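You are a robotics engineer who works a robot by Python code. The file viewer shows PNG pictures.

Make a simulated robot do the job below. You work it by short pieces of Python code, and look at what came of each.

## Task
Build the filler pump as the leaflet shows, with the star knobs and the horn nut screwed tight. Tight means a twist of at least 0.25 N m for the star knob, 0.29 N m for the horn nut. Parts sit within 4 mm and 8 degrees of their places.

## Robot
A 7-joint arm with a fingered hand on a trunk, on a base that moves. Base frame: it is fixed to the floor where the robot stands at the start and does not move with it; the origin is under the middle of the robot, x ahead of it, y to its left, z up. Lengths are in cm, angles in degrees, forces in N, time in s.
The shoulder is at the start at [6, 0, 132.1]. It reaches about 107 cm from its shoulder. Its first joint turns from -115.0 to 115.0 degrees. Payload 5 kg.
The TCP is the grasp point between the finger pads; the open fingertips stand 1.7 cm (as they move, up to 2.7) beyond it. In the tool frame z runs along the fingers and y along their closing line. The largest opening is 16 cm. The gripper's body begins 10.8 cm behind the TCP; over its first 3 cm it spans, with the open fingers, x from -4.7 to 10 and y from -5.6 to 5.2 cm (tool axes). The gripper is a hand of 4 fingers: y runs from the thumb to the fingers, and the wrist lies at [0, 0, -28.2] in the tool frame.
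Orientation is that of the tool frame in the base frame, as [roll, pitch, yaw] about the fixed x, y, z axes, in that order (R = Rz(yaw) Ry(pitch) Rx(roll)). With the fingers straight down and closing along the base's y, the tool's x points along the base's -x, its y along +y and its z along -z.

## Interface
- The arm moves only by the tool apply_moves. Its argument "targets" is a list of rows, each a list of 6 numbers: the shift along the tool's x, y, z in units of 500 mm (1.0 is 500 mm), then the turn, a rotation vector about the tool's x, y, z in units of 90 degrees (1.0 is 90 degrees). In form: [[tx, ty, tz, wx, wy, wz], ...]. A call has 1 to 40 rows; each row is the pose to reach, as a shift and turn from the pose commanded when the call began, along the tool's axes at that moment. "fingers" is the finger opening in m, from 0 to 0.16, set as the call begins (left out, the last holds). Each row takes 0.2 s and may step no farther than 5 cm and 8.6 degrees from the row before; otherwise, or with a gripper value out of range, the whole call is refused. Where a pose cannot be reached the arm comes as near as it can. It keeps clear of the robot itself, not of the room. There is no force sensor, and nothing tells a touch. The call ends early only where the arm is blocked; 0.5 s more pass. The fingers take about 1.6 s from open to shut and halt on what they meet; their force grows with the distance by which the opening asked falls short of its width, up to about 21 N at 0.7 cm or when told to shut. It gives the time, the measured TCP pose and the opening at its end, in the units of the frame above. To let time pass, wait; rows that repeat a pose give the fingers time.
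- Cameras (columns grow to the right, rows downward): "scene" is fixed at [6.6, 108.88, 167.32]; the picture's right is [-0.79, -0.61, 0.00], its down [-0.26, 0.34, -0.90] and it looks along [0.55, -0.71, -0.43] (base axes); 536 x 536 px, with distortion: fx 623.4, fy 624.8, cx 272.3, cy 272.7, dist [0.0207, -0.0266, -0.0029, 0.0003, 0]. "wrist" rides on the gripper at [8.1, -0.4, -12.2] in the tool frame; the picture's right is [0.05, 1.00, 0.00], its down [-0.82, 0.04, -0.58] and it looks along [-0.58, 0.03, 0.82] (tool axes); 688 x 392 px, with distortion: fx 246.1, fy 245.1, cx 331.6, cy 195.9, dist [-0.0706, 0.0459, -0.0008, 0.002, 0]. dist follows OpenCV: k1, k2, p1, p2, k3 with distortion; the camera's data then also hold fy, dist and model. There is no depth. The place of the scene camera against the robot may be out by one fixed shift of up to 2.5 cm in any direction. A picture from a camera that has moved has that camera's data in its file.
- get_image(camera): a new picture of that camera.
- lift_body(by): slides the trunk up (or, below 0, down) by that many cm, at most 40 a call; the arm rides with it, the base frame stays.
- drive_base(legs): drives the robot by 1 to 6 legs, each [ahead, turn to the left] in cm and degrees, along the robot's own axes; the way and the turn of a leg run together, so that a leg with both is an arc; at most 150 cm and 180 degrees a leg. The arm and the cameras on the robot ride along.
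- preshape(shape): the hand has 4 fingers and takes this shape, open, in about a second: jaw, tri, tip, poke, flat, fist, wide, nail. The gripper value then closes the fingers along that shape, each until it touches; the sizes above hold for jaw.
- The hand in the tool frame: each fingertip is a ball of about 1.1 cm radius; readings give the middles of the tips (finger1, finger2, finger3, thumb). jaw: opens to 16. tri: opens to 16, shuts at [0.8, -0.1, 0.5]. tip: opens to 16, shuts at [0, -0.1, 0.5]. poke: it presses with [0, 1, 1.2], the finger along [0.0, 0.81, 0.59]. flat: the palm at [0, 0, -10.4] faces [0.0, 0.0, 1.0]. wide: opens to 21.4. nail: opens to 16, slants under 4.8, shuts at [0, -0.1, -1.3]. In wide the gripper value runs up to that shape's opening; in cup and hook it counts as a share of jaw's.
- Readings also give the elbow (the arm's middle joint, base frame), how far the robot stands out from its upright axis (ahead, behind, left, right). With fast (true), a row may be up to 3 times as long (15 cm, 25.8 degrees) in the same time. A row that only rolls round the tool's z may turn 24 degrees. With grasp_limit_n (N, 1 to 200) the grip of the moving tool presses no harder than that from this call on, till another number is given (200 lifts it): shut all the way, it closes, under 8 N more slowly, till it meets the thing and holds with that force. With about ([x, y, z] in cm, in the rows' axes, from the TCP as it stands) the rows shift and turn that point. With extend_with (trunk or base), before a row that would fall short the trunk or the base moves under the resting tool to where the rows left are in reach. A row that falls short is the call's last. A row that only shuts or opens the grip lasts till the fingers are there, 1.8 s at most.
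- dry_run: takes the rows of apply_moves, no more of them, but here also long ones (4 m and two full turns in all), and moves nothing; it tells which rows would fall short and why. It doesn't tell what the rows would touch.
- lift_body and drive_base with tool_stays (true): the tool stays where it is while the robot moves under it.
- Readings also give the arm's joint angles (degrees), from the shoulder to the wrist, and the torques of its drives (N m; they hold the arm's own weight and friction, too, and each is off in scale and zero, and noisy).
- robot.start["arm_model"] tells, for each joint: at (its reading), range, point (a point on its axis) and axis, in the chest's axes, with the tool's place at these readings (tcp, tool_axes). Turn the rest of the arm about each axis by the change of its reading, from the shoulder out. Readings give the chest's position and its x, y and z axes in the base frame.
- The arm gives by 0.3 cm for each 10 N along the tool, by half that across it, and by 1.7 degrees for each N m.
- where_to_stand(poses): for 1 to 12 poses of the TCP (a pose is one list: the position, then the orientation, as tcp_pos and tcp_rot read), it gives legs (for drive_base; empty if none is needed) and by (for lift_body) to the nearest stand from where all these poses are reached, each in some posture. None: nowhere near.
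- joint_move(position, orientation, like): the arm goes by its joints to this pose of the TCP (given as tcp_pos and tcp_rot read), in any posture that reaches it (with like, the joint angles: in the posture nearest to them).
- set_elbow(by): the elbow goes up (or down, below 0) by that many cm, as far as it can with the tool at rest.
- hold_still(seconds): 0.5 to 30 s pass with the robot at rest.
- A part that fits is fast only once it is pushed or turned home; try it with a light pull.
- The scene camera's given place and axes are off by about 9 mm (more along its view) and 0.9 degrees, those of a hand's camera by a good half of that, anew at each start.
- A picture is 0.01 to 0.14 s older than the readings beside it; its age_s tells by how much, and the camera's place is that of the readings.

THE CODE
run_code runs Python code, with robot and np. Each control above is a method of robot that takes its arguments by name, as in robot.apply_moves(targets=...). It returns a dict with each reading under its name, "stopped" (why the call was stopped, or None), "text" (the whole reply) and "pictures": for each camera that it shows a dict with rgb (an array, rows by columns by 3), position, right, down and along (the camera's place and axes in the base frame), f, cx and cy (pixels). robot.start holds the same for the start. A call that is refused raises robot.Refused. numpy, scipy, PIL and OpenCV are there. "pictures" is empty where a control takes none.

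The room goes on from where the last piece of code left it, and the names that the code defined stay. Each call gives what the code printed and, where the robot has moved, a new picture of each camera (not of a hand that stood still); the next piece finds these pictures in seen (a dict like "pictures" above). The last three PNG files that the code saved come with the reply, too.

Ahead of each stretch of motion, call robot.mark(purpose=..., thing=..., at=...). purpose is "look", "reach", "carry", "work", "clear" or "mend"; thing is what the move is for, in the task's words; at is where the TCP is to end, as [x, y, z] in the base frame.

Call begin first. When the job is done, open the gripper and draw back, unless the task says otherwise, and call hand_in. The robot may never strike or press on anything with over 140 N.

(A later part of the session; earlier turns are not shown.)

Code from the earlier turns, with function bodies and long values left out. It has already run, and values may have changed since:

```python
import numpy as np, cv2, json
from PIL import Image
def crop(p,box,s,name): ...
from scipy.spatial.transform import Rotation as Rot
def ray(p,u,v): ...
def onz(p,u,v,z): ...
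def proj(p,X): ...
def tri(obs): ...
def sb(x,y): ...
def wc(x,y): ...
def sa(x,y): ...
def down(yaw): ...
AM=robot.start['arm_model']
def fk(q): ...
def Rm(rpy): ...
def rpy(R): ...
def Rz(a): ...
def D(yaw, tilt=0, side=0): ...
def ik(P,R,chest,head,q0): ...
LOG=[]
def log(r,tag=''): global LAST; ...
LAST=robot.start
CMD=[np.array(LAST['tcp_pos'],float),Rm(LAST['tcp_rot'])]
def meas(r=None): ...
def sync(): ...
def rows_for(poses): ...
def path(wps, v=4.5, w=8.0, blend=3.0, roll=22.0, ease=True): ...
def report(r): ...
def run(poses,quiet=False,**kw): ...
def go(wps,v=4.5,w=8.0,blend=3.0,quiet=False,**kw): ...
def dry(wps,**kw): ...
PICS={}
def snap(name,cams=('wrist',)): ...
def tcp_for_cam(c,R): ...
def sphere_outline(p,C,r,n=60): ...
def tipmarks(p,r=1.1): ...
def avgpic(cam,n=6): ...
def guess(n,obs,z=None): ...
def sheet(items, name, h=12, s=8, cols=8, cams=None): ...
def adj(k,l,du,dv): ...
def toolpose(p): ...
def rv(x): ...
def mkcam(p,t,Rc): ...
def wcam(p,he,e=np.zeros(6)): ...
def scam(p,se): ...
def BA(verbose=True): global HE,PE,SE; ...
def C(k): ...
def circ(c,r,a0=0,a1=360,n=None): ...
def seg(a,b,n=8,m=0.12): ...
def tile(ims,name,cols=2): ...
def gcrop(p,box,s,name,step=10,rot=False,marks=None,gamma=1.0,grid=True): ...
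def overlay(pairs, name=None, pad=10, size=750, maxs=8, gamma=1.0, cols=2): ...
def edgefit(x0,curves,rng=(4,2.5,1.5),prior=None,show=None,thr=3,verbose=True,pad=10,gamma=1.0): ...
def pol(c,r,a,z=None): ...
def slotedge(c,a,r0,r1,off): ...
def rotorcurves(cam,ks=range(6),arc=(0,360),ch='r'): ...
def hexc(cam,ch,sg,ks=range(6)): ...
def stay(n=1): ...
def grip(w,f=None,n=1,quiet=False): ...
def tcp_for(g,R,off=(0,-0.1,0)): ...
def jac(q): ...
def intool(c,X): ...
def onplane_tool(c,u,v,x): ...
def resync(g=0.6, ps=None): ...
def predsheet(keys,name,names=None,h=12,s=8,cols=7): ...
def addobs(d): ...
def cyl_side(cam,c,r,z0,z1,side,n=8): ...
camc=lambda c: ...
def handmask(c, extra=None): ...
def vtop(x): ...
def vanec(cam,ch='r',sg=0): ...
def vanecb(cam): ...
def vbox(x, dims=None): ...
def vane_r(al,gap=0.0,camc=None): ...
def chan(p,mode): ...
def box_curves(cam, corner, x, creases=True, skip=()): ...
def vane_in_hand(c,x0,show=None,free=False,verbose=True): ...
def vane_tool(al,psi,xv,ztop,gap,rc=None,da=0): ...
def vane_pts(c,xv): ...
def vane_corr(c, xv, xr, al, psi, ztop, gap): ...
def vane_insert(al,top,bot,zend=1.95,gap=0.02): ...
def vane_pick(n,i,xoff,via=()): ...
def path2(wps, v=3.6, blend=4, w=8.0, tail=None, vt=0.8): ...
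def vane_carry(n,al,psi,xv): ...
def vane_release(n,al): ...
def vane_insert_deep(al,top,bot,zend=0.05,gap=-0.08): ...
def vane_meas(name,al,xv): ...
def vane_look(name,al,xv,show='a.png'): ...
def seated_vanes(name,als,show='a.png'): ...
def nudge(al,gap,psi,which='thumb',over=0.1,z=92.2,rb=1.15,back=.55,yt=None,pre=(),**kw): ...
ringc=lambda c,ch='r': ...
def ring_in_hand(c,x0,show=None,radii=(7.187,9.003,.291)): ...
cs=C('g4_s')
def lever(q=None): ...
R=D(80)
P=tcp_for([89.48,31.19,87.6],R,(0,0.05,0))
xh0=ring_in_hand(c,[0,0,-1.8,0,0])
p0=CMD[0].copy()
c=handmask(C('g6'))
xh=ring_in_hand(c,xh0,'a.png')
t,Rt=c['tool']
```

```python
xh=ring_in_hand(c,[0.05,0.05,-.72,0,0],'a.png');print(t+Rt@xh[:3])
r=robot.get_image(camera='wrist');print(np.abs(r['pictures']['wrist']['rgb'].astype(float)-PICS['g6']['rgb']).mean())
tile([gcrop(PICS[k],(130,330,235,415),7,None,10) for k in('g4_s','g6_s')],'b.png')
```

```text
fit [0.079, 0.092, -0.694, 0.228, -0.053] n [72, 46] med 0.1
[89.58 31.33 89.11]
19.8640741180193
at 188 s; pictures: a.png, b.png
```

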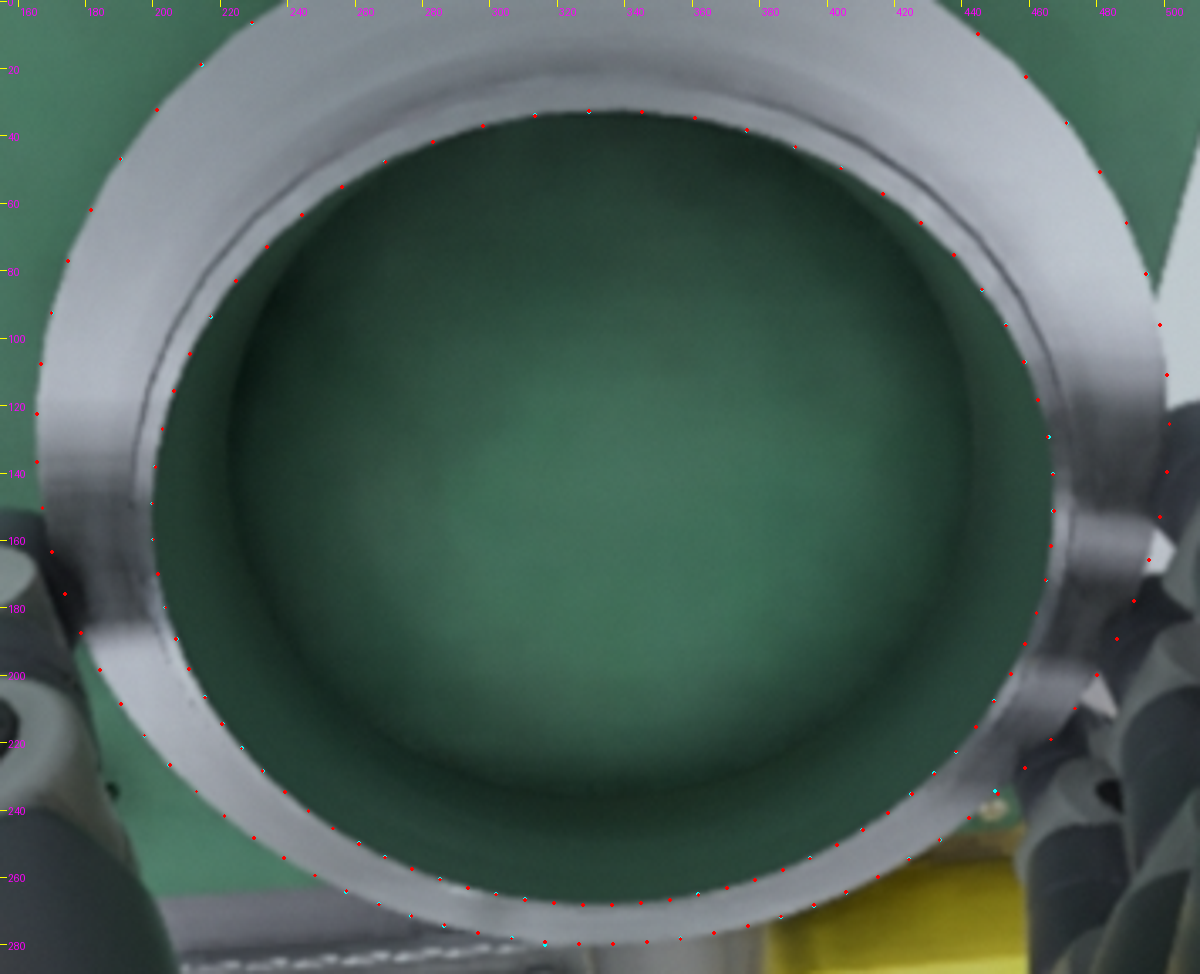

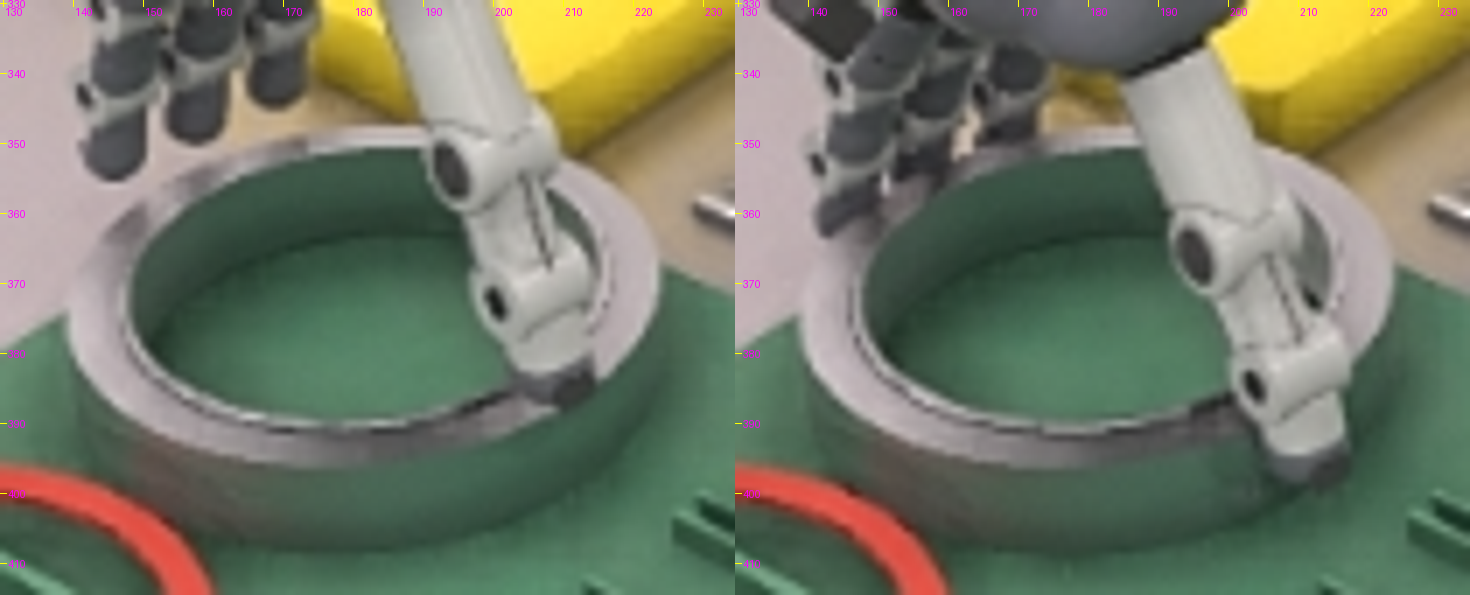

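```python
robot.mark(purpose="work",thing="ring (test the hold)",at=(CMD[0]+[0,0,.35]).tolist())
run([(CMD[0]+[0,0,z],CMD[1]) for z in (.18,.35)])
snap('g7');c=handmask(C('g7'));xh=ring_in_hand(c,xh+[0,0,.25,0,0]);print(LAST['fingertips'])
t,Rt=c['tool'];print(t+Rt@xh[:3],'load',(-33.6-LAST['joint torques'][1])/.65)
```

```text
t 188.4 tcp [89.53 31.32 88.9 ] rot [179.7  -0.1  80.1] err [ 0.1   0.12 -0.05] [ 0.05 -0.31  0.1 ] w 17.47 stop None
   q [-30.  55. -37.  68.  10.  78. -20.] tq [ -0.19 -37.25  -6.74 -13.33  -0.18  -0.04   0.07] chest [15.76, 19.69, 110.07]
fit [0.086, 0.101, -0.253, 0.3, -0.075] n [72, 45] med 0.1
[[3.05, 9.51, 0.31], [-0.05, 9.89, 0.18], [-3.01, 9.4, 0.38], [0.0, -9.93, 0.01]]
[89.59 31.33 89.09] load 5.615384615384613
at 188 s; pictures: scene, wrist
```

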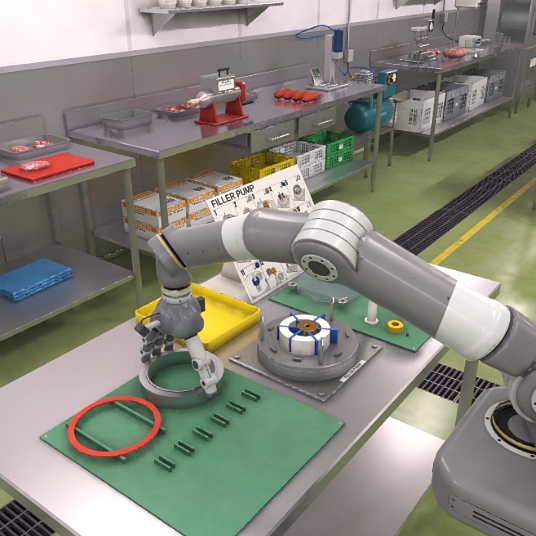

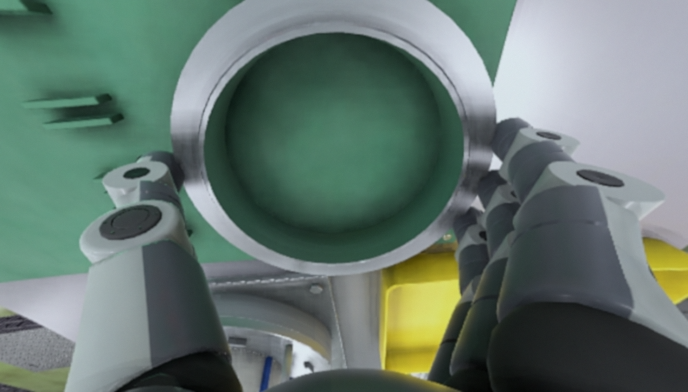

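```python
RG=np.array([89.57,31.3,85.45])
def wall_pose(cen,gam,rho,zt=1.45,yt=-2.65,rt=10.0):
    # thumb ball at radius rt, zt above the ring's underside
    R=D(gam-90,0,rho)
    if R[2,1]<0: R=D(gam-90,0,-rho)
    return pol(cen,rt,gam,cen[2]+zt)-R@np.array([0,yt,0.4]),R
P,R=wall_pose(RG,192,22)
print(P,R[:,1],R[:,2])
for nm,x in dict(f1=[3,2.4,.6],f2=[0,1.7,.6],th=[0,-2.65,.4],f1o=[3,3.1,.6],tho=[0,-3.3,.4]).items():
    X=P+R@np.array(x)-RG;print(nm,np.hypot(*X[:2]).round(2),X[2].round(2))
robot.mark(purpose="mend",thing="ring (grip its wall)",at=P.tolist())
grip(19.8,quiet=True)
run(path([(CMD[0]+[0,0,5.5],CMD[1])],v=2.2,blend=1.5),quiet=True)
r=log(robot.preshape(shape='jaw'))
go([(P+[0,0,6.0],R)],v=3,w=6,fingers=0.042)
snap('g8',('wrist','scene'));c=handmask(C('g8'));print(LAST['fingertips'])
xring=edgefit([*RG[:2],89.1,7.187,9.003,.291],ringc(c),prior=[1,1,1,.001,.001,.001],rng=(5,2,1.5),show='a.png')
```

```text
[82.05 29.7  88.26] [0.91 0.19 0.37] [ 0.37  0.08 -0.93]
f1 6.04 3.16
f2 5.89 2.89
th 10.0 1.45
f1o 5.49 3.42
tho 10.6 1.21
   tips [[3.05, 10.92, -0.63], [0.07, 10.76, -0.63], [-2.95, 10.91, -0.54], [-0.01, -11.11, -0.75]]
t 193.6 tcp [82.   29.61 94.25] rot [157.7   0.1 102.1] err [-0.05 -0.09 -0.01] [-0.04 -0.31  0.1 ] w 5.87 stop None
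   q [-36.  27. -33. 109.  24.  33. -38.] tq [  0.21 -23.87  -3.58 -12.05  -0.22  -0.55   0.04] chest [15.7, 19.52, 110.21]
[[2.97, 3.48, 0.64], [-0.03, 3.48, 0.59], [-2.96, 3.34, 0.72], [-0.06, -4.75, 0.43]]
fit [89.572, 31.306, 89.113, 7.186, 9.004, 0.291] n [49, 43] med 0.1
at 194 s; pictures: scene, wrist, a.png
```

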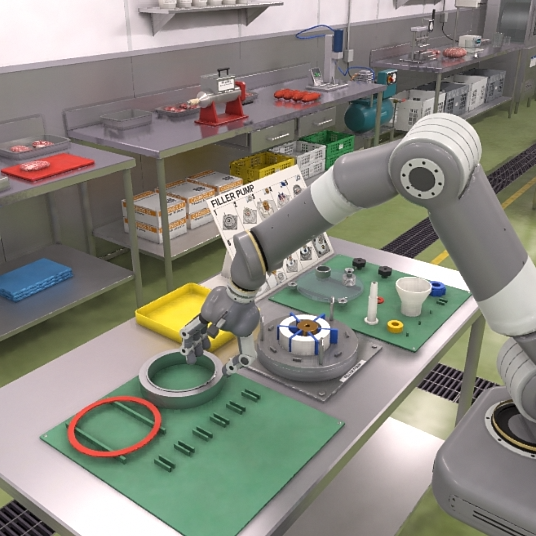

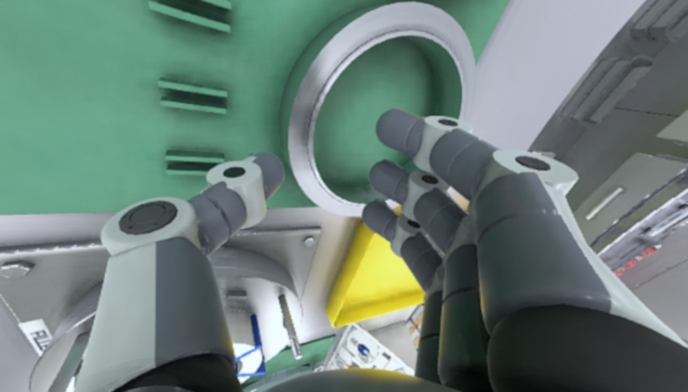

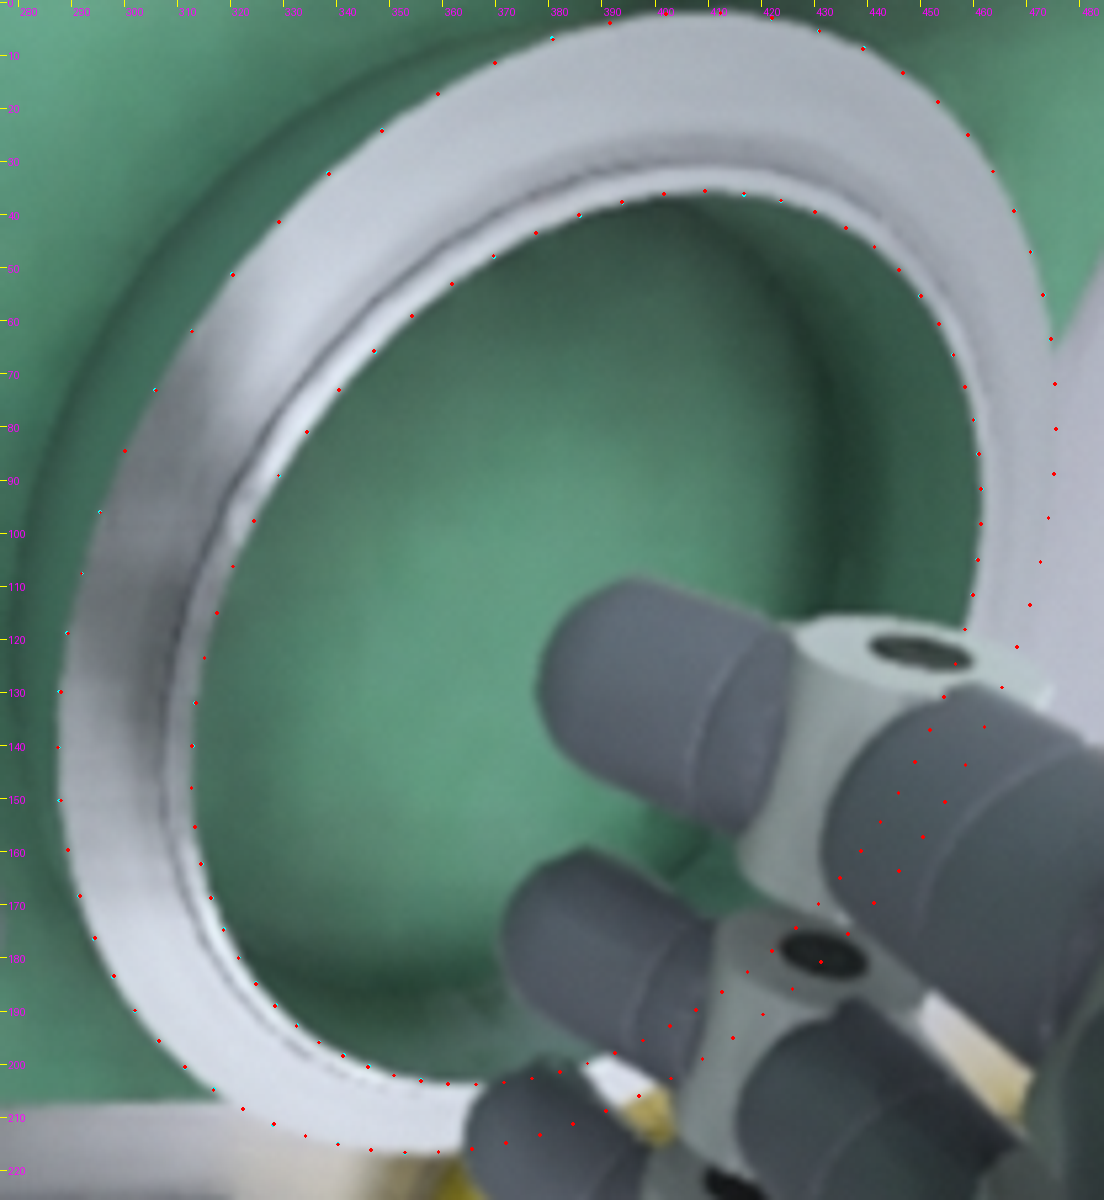

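```python
Pa=P+0.2*R[:,1]
run([(Pa+[0,0,z],R) for z in (5.2,4.3,3.4,2.6,1.8,1.1,.5,.1,0)])
print(LAST['fingertips'])
run([(P+0.1*R[:,1],R)]+[(P,R)]*4,fingers=0.0,grasp_limit_n=200)
snap('g9',('wrist','scene'));c=handmask(C('g9'))
xring=edgefit(xring,ringc(c),prior=[1,1,1,.001,.001,.001],rng=(5,2,1.5),show='a.png')
t,Rt=c['tool']
for x in LAST['fingertips']:
    X=t+Rt@np.array(x)-xring[:3]+[0,0,3.65];print(x,np.hypot(*X[:2]).round(2),X[2].round(2))
```

```text
t 196.1 tcp [82.28 29.69 88.68] rot [157.9  -0.1 102. ] err [ 0.05 -0.05  0.34] [ 0.12 -0.08 -0.  ] w 4.22 stop None
   q [-31.  32. -26. 110.  32.  26. -42.] tq [  0.3  -23.49  -2.69  -9.93  -0.3   -0.46   0.04] chest [15.65, 19.5, 110.22]
[[3.05, 3.14, 0.59], [-0.04, 3.13, 0.65], [-3.03, 3.02, 0.53], [-0.02, -3.3, 0.48]]
t 197.6 tcp [82.16 29.84 88.5 ] rot [157.9   0.  102.1] err [0.11 0.14 0.24] [ 0.02 -0.1   0.1 ] w 2.42 stop None
   q [-31.  32. -26. 110.  32.  26. -42.] tq [ -0.39 -23.72  -2.04  -9.79  -0.18  -0.01   0.07] chest [15.68, 19.49, 110.21]
fit [89.514, 31.405, 89.151, 7.186, 9.004, 0.291] n [28, 32] med 0.11
[2.98, 2.06, 0.59] 6.16 3.21
[0.0, 1.09, 0.67] 6.29 2.77
[-3.01, 1.92, 0.73] 6.3 3.03
[-0.06, -3.02, 0.3] 10.24 1.57
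at 198 s; pictures: scene, wrist, a.png
```

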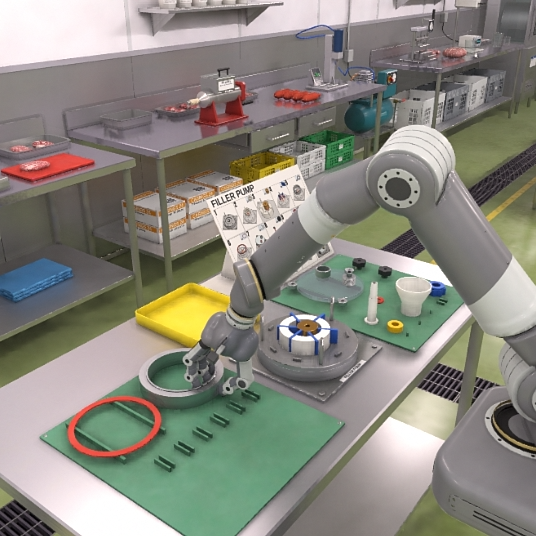

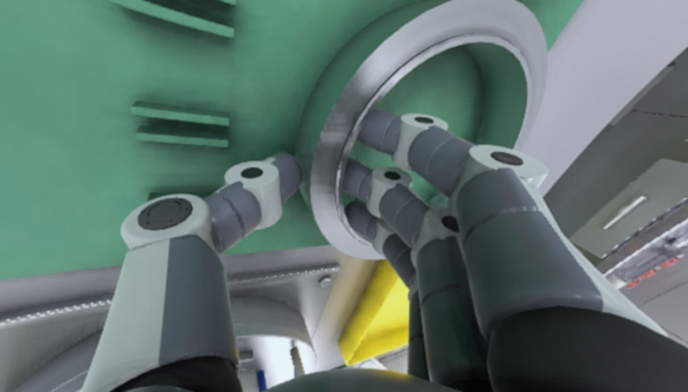

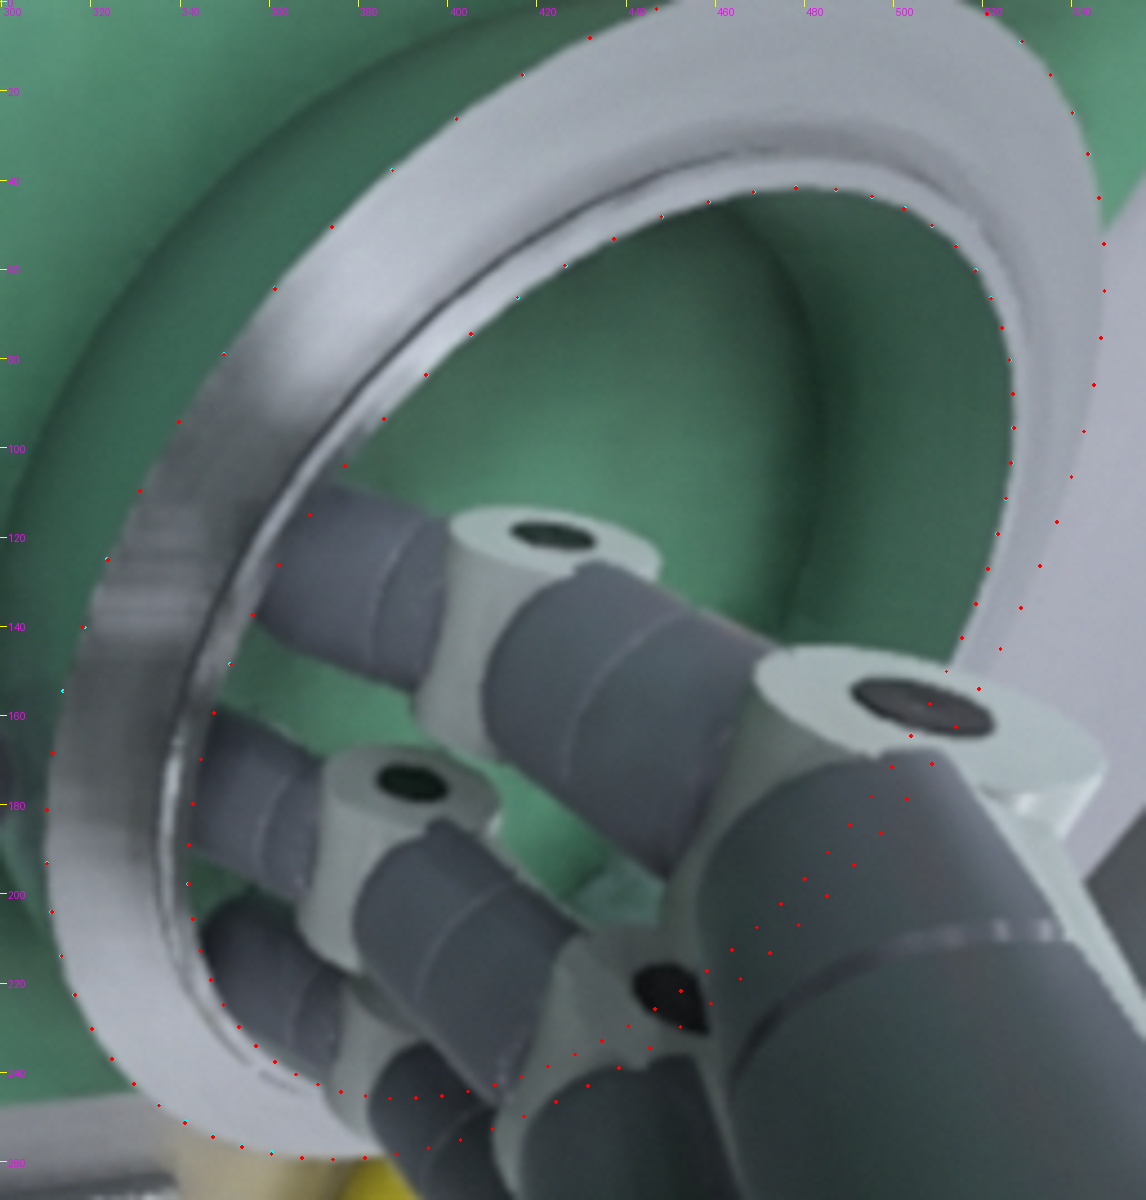

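```python
def ring_world(c,x0,show=None,verbose=True):
    # x: centre of the lip plane and tilt rotation vector (deg, base axes)
    f=lambda r,dz:(lambda x:circ([0,0,-dz],r)@rv([x[3],x[4],0]).T+x[:3])
    return edgefit(x0,[(c,f(7.187,0),'r',1),(c,f(9.003,.291),'r',-1)],prior=[1,1,1,5,5],rng=(8,5,2.5,1.5),show=show,verbose=verbose)
def ring_state(name,x0,show='a.png'):
    snap(name,('wrist','scene'));c=handmask(C(name));best=None;t,Rt=c['tool']
    x=ring_world(c,x0,show);Rr=rv([x[3],x[4],0])
    print('  ring centre',x[:3],'tilt',x[3:])
    for tp in LAST['fingertips']:
        X=Rr.T@(t+Rt@np.array(tp)-x[:3])+[0,0,3.65];print('  ',tp,np.hypot(*X[:2]).round(2),X[2].round(2))
    return c,x
robot.mark(purpose="carry",thing="ring",at=[67.1,3.6,93.9])
p0=CMD[0].copy()
run([(p0+[0,0,z],CMD[1]) for z in (.25,.3,.3,.3,.5,.8,1.1,1.4,1.7)])
c,xw=ring_state('g10',[*xring[:2],89.9,-1,5]);print('levers',lever())
```

```text
t 199.9 tcp [82.1  29.69 90.05] rot [158.1   0.2 102.1] err [ 0.05 -0.01  0.09] [-0.22  0.06  0.1 ] w 2.15 stop None
   q [-32.  30. -28. 110.  29.  28. -40.] tq [  0.43 -30.12  -4.14 -14.87  -0.01  -1.24  -0.02] chest [15.75, 19.51, 110.21]
fit [89.547, 31.296, 89.955, -1.301, 4.769] n [27, 33] med 0.1
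  ring centre [89.55 31.3  89.95] tilt [-1.3   4.77]
   [2.99, 1.91, 0.68] 6.34 3.26
   [0.0, 1.07, 0.72] 6.34 2.84
   [-3.02, 1.75, 0.67] 6.52 3.18
   [0.05, -2.79, 0.38] 9.94 1.4
levers [-0.   -0.57 -0.12 -0.39  0.02 -0.07  0.  ]
at 200 s; pictures: scene, wrist, a.png
```

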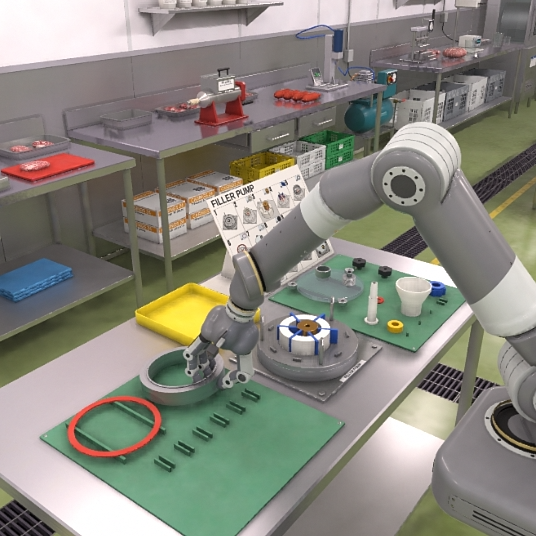

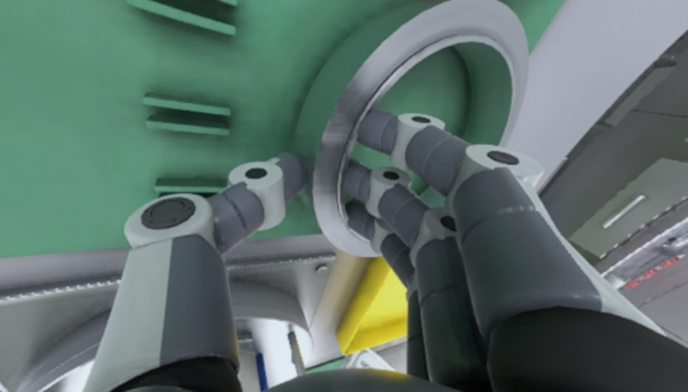

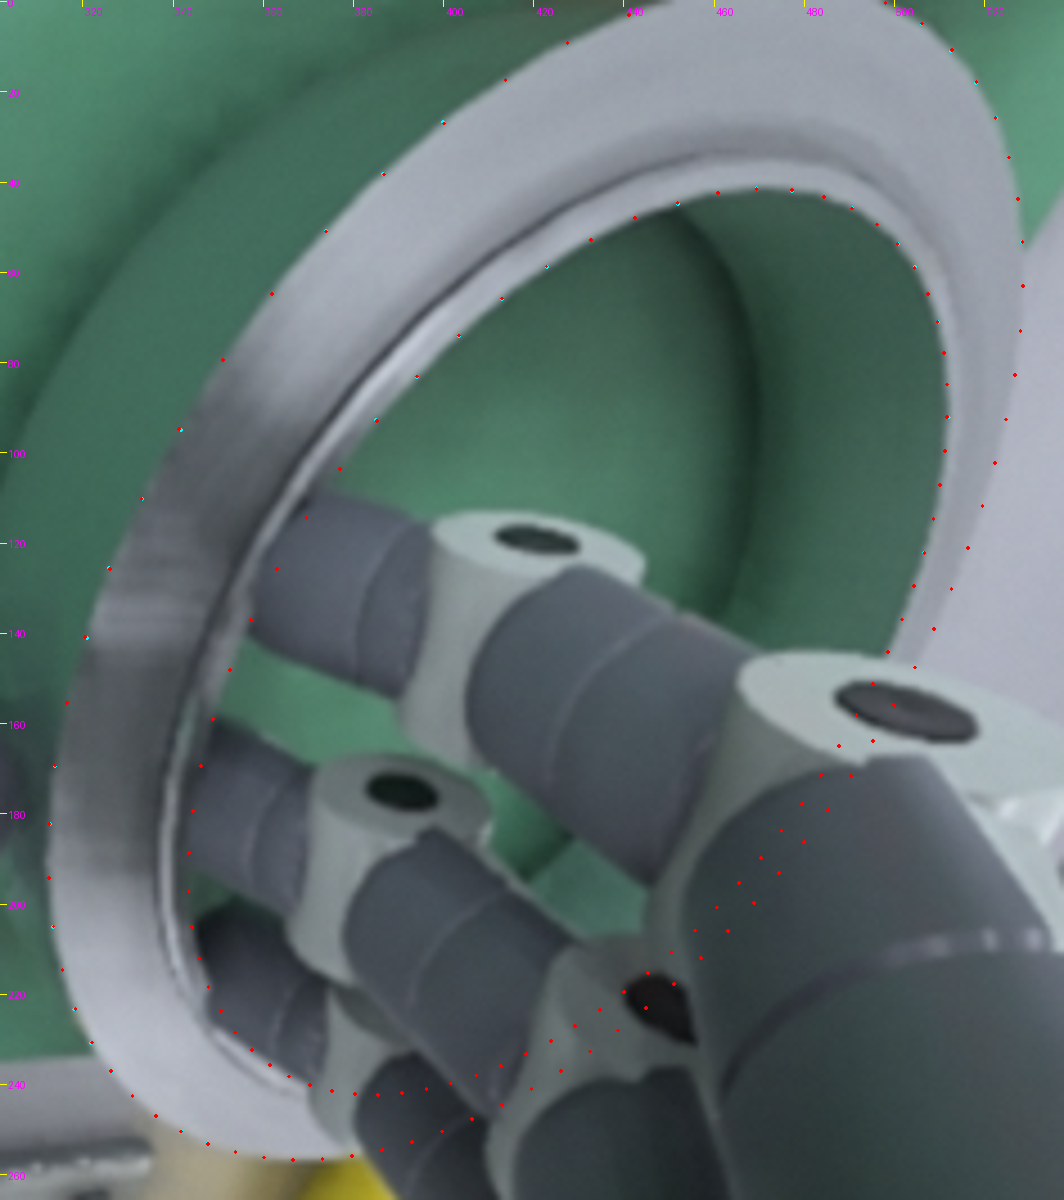

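```python
p0=CMD[0].copy()
run([(p0+[0,0,z],CMD[1]) for z in (.25,.55,.8,1.0)])
c,xw=ring_state('g11',xw+[0,0,.8,-.2,.8])
```

```text
t 201.1 tcp [82.09 29.6  90.99] rot [158.    0.2 102. ] err [ 0.04 -0.1   0.03] [-0.2  -0.04  0.  ] w 2.13 stop None
   q [-33.  29. -29. 110.  28.  29. -40.] tq [  0.89 -29.64  -4.13 -15.54   0.07  -1.45  -0.04] chest [15.75, 19.51, 110.21]
fit [89.58, 31.277, 90.453, -3.239, 7.852] n [28, 35] med 0.1
  ring centre [89.58 31.28 90.45] tilt [-3.24  7.85]
   [3.04, 2.01, 0.71] 6.38 3.53
   [0.02, 1.07, 0.71] 6.43 2.98
   [-2.95, 1.85, 0.73] 6.47 3.28
   [0.05, -2.79, 0.38] 9.93 1.31
at 201 s; pictures: scene, wrist, a.png
```

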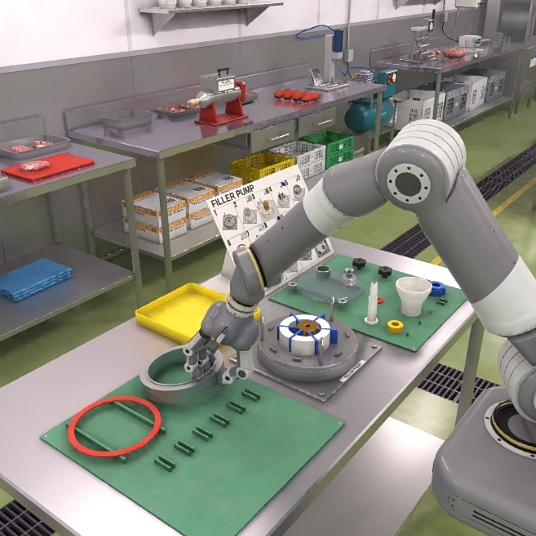

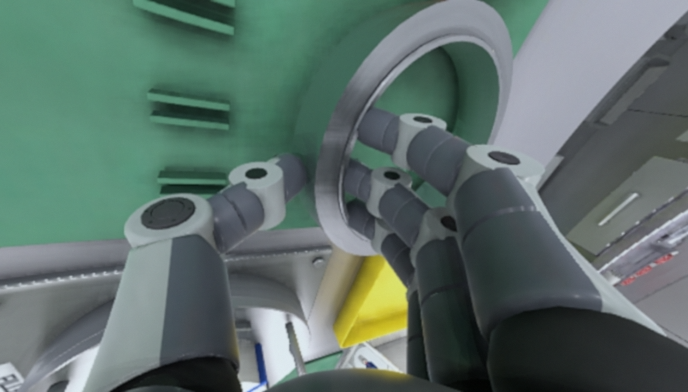

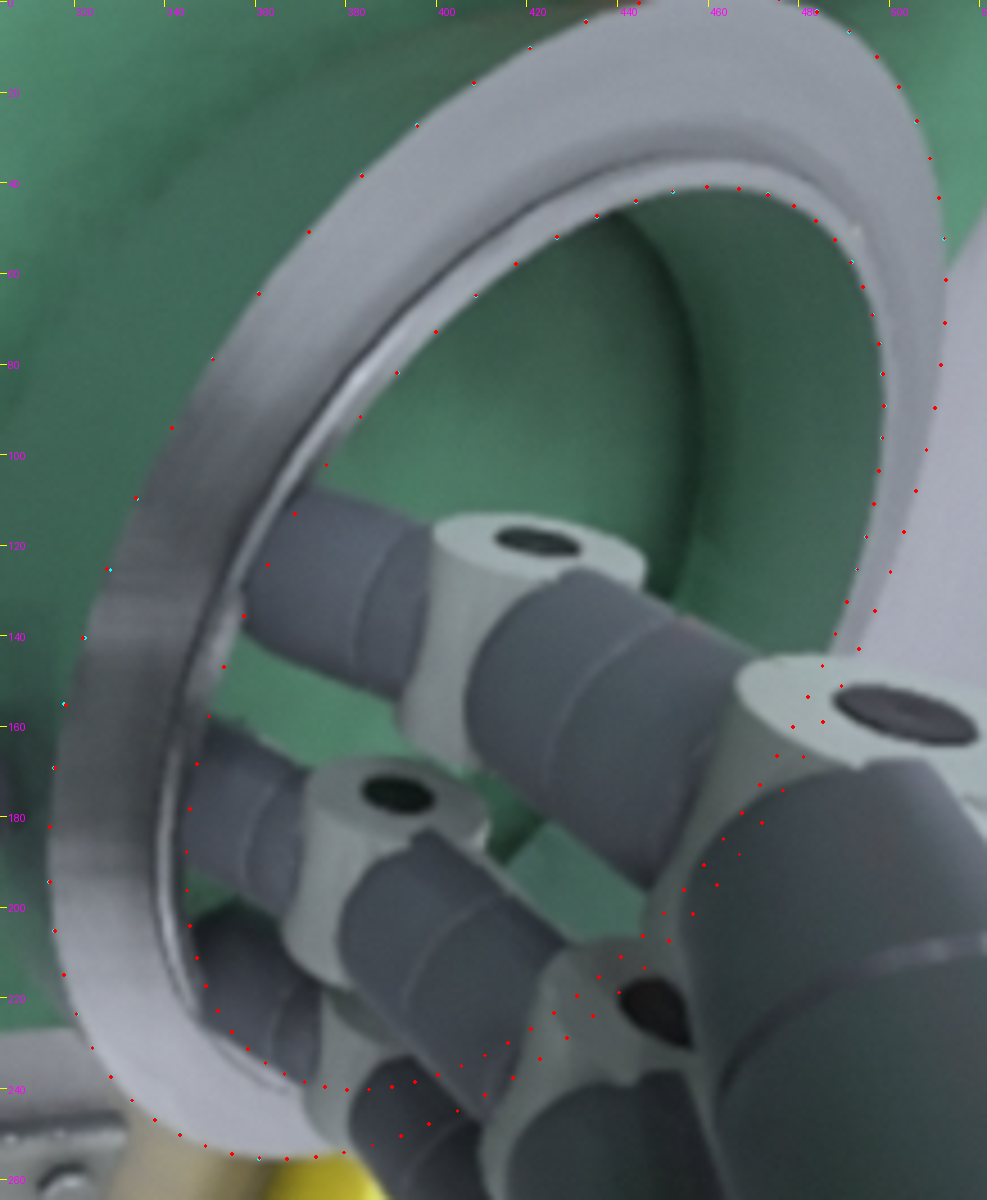

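```python
def links(q):
    R=np.eye(3);t=np.zeros(3);out=[]
    for i in range(7):
        a=np.array(AM['axis'][i]);a=a/np.linalg.norm(a);p=np.array(AM['point'][i])
        ax,pt=R@a,R@p+t
        Ri=Rot.from_rotvec(a*np.radians(q[i]-AM['at'][i])).as_matrix()
        t=t+R@(p-Ri@p);R=R@Ri;out.append((ax,pt/100,R.copy()))
    return out
def greg(q):
    L=links(q);Y=np.zeros((7,28));g=np.array([0,0,9.81])
    for i in range(7):
        for j in range(i,7):
            Y[i,4*j]=L[i][0]@np.cross(L[j][1]-L[i][1],g)
            for k in range(3): Y[i,4*j+1+k]=L[i][0]@np.cross(L[j][2][:,k],g)
    return Y
heavy=lambda t:(31<t<38.5) or (49<t<58) or 179.5<t<181 or 185<t<189.5 or t>195 or (17<t<26)
free=[l for l in LOG if 'joint torques' in l and not heavy(l['time'])]
A=np.concatenate([np.c_[greg(l['joint angles']),np.eye(7)] for l in free]);b=np.concatenate([l['joint torques'] for l in free])
GM={}
for i in range(7):
    Ai,bi=A[i::7],b[i::7];w=np.linalg.solve(Ai.T@Ai+1e-3*np.eye(35),Ai.T@bi);GM[i]=w;print(i+1,'rms',np.std(bi-Ai@w).round(2),end='; ')
def dtau(l):
    Y=np.c_[greg(l['joint angles']),np.eye(7)];return np.array(l['joint torques'])-np.array([Y[i]@GM[i] for i in range(7)])
SG=np.array([.55,.7,.55,.4,.18,.2,.04])
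def wrench(l,dirs):
    J=jac(np.array(l['joint angles']));J[:3]*=.30
    B=np.array([np.r_[Rz(.55)@np.array(d[:3],float),Rz(.55)@np.array(d[3:],float)] for d in dirs]).T
    M=J.T@B/SG[:,None];x=np.linalg.lstsq(M,dtau(l)/SG,rcond=None)[0];return x,np.sqrt(np.diag(np.linalg.inv(M.T@M)))
print()
for l in LOG:
    if 'joint torques' in l and heavy(l['time']) and l['time']>34: print(l['time'],dtau(l),wrench(l,[[0,0,1,0,0,0]])[0])
tg=[np.sin(np.radians(15)),-np.cos(np.radians(15)),0];rd=[np.cos(np.radians(15)),np.sin(np.radians(15)),0]
for l in LOG[-2:]:
    print(wrench(l,[[0,0,1,0,0,0],[0,0,0]+tg]),wrench(l,[[0,0,1,0,0,0],[0,0,0]+tg,rd+[0,0,0]]))
```

```text
1 rms 0.44; 2 rms 0.69; 3 rms 0.34; 4 rms 0.51; 5 rms 0.13; 6 rms 0.14; 7 rms 0.03; 
35.1 [-0.65 -2.12 -0.83 -1.24 -0.   -0.09  0.05] [4.21]
36.5 [-0.03 -1.97 -0.69 -1.4   0.06 -0.09  0.02] [4.41]
37.5 [ 1.11 -0.99 -0.93 -0.81 -0.38 -0.35 -0.05] [2.74]
50.2 [-0.55 -1.08 -0.31 -1.49 -0.03  0.03  0.04] [3.65]
52.4 [ 0.23 -1.3  -0.19 -1.77  0.01  0.04 -0.01] [4.2]
56.0 [-0.59 -3.83 -0.58 -1.92 -0.   -0.07  0.04] [6.38]
57.4 [ 0.22 -0.78 -0.76 -0.01 -0.21 -0.07  0.01] [0.87]
180.3 [ 0.72  2.2   0.12 -0.66  0.17 -0.72  0.05] [-1.05]
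186.0 [-0.28  6.6   2.14  2.94  0.08 -0.04  0.02] [-9.9]
187.5 [-0.18 -3.7  -0.94 -2.23  0.13 -0.14  0.05] [6.15]
188.4 [-0.74 -3.2  -0.63 -2.06  0.21  0.09  0.08] [5.41]
196.1 [-0.25  2.61  0.39  1.   -0.06 -0.01 -0.02] [-3.18]
197.6 [-0.94  2.37  1.03  1.12  0.06  0.44  0.01] [-3.71]
199.9 [-0.12 -4.68 -0.99 -3.77  0.22 -0.79 -0.08] [9.25]
201.1 [ 0.34 -4.59 -0.95 -4.3   0.3  -0.99 -0.1 ] [10.08]
(array([8.78, 0.18]), array([1.26, 0.38])) (array([ 8.01, -0.35,  2.14]), array([1.41, 0.57, 1.75]))
(array([8.89, 0.44]), array([1.25, 0.37])) (array([ 7.69, -0.38,  3.4 ]), array([1.39, 0.57, 1.75]))
at 201 s; pictures: none, as the robot has not moved
```

```python
robot.mark(purpose="mend",thing="ring (set down, regrip lower)",at=(CMD[0]-[0,0,2.4]).tolist())
p0=CMD[0].copy()
run([(p0-[0,0,z],CMD[1]) for z in (.4,1.0,1.6,2.1,2.35,2.45)])
grip(4.2,quiet=True)
run([(CMD[0]+[0,0,z]+.1*CMD[1][:,1],CMD[1]) for z in (.6,1.6,3,4.5,5.5)],quiet=True)
RG=np.array([89.55,31.33,85.45])
P,R=wall_pose(RG,135,10,zt=1.6,yt=-2.55)
for nm,x in dict(f1=[3,2.15,.6],f2=[0,1.4,.6],th=[0,-2.55,.4],f1o=[3,3.1,.6],tho=[0,-3.3,.4]).items():
    X=P+R@np.array(x)-RG;print(nm,np.hypot(*X[:2]).round(2),X[2].round(2))
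for nm,(cen,gam,rho) in dict(pick=(RG,135,10),roll=(RG+[0,0,3],135,38),mid=([82,18,98],112,38),place=([74.65,5.17,91.2],90,38)).items():
    Pp,Rp=wall_pose(np.array(cen,float),gam,rho);q,e=ik(Pp,Rp,np.array(LAST['chest position']),-.55,np.array([-30,40,0,100,0,50,20.]));print(nm,q.round(0),round(e,2))
go([(P+[0,0,5.2],R)],v=2.5,w=7)
snap('g12',('wrist','scene'));c=handmask(C('g12'));print(LAST['fingertips'])
xring=edgefit([*RG[:2],89.1,7.187,9.003,.291],ringc(c),prior=[1,1,1,.001,.001,.001],rng=(6,3,1.5),show='a.png')
```

```text
t 202.5 tcp [82.13 29.7  88.6 ] rot [157.1   0.  101.8] err [ 0.08 -0.    0.09] [ 0.19 -0.88 -0.2 ] w 2.12 stop None
   q [-32.  31. -27. 111.  35.  25. -44.] tq [  0.72 -28.5   -3.13 -13.09   0.03  -1.17  -0.1 ] chest [15.72, 19.51, 110.25]
   tips [[2.99, 3.1, 0.6], [-0.01, 3.08, 0.63], [-3.0, 3.16, 0.69], [0.09, -3.99, 0.31]]
f1 6.12 2.22
f2 6.08 2.09
th 10.0 1.6
f1o 5.33 2.38
tho 10.74 1.47
pick [-20.  42.   0.  85. -27.  57.  57.] 0.0
roll [-32.  38.   0.  96. -67.  58.  97.] 0.0
mid [-24.  27.   0.  98. -64.  75.  93.] 0.0
place [-13.  31.  -0. 103. -63.  74. 107.] 0.0
t 207.8 tcp [84.27 36.71 93.12] rot [169.7   0.1  45.1] err [0.06 0.04 0.03] [-0.28 -0.14  0.1 ] w 4.25 stop None
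   q [-54.  51. -55.  84.  16.  71.  21.] tq [  1.1  -29.51  -8.87 -10.14  -0.56  -0.54  -0.05] chest [15.7, 19.54, 110.22]
[[2.99, 3.1, 0.6], [-0.01, 3.08, 0.63], [-3.0, 3.16, 0.69], [0.0, -3.36, 0.46]]
fit [89.468, 31.265, 89.157, 7.186, 9.004, 0.291] n [45, 43] med 0.11
at 208 s; pictures: scene, wrist, a.png
```

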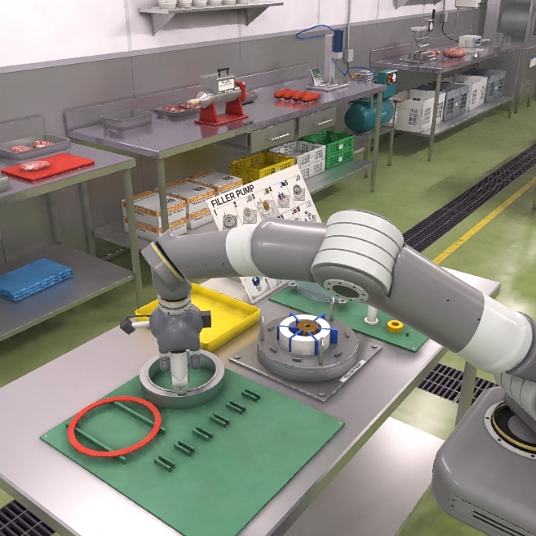

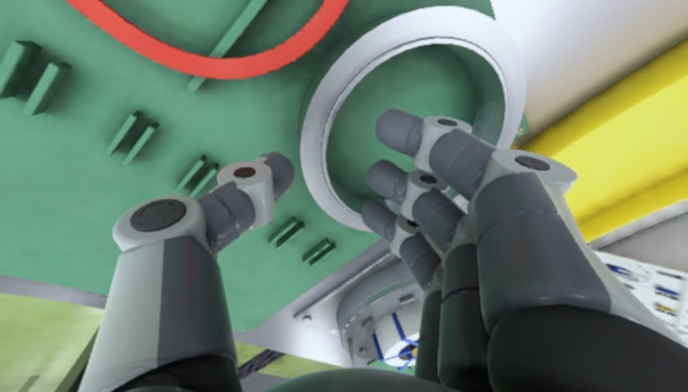

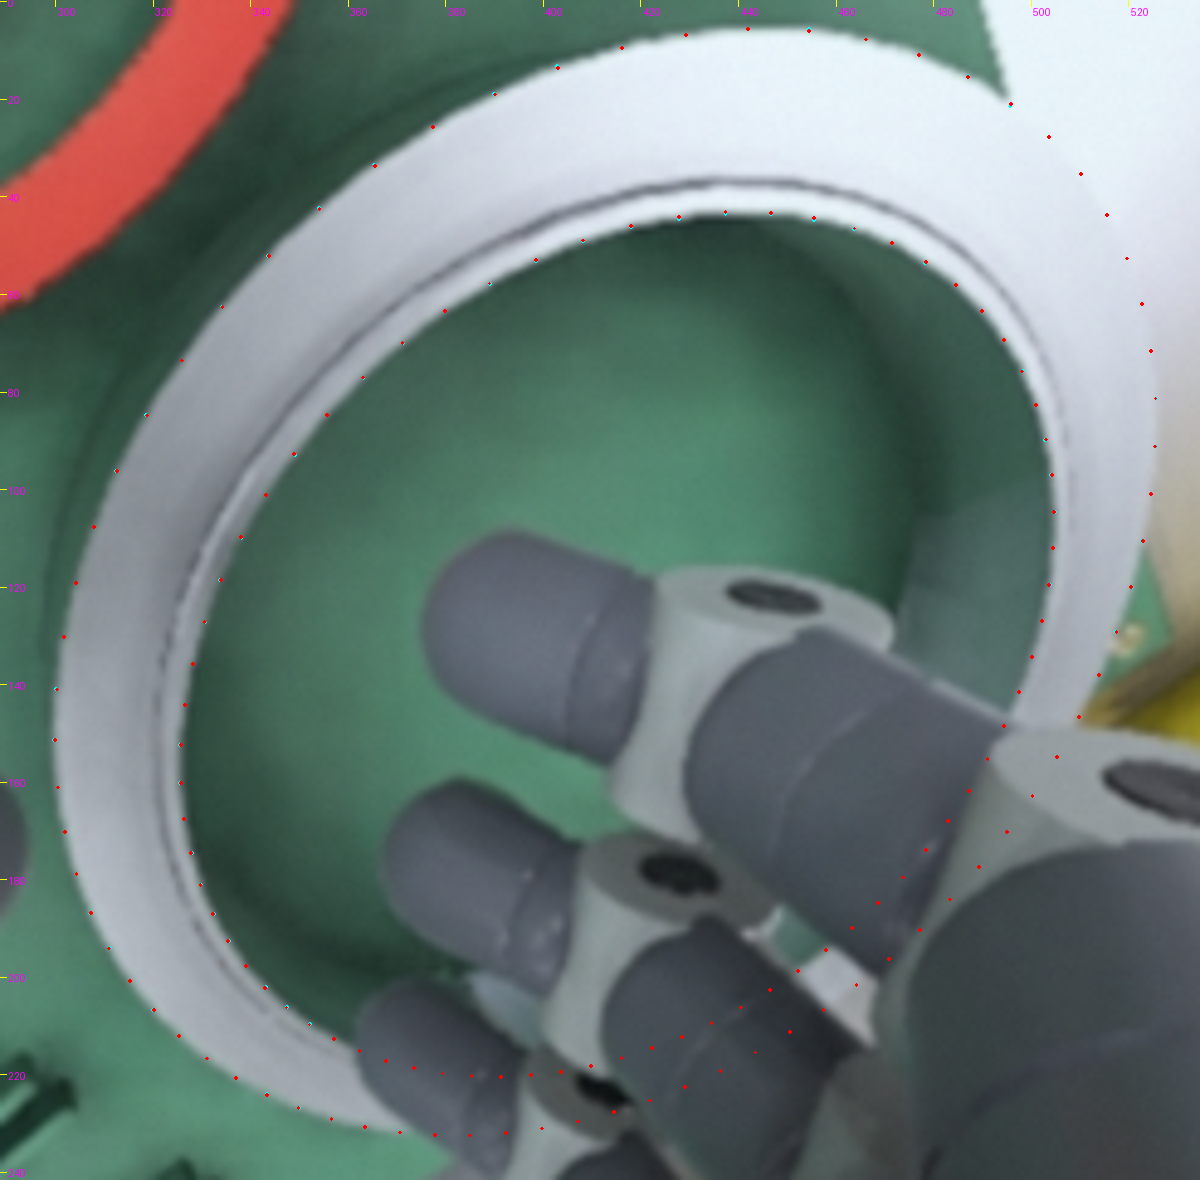

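```python
snap('h0',('wrist','scene'))
Image.fromarray(PICS['h0']['rgb']).resize((1376,784),Image.BICUBIC).save('/tmp/a.png')
Image.fromarray(PICS['h0_s']['rgb']).resize((1072,1072),Image.BICUBIC).save('/tmp/b.png')
```

```text
at 208 s; pictures: a.png, b.png
```

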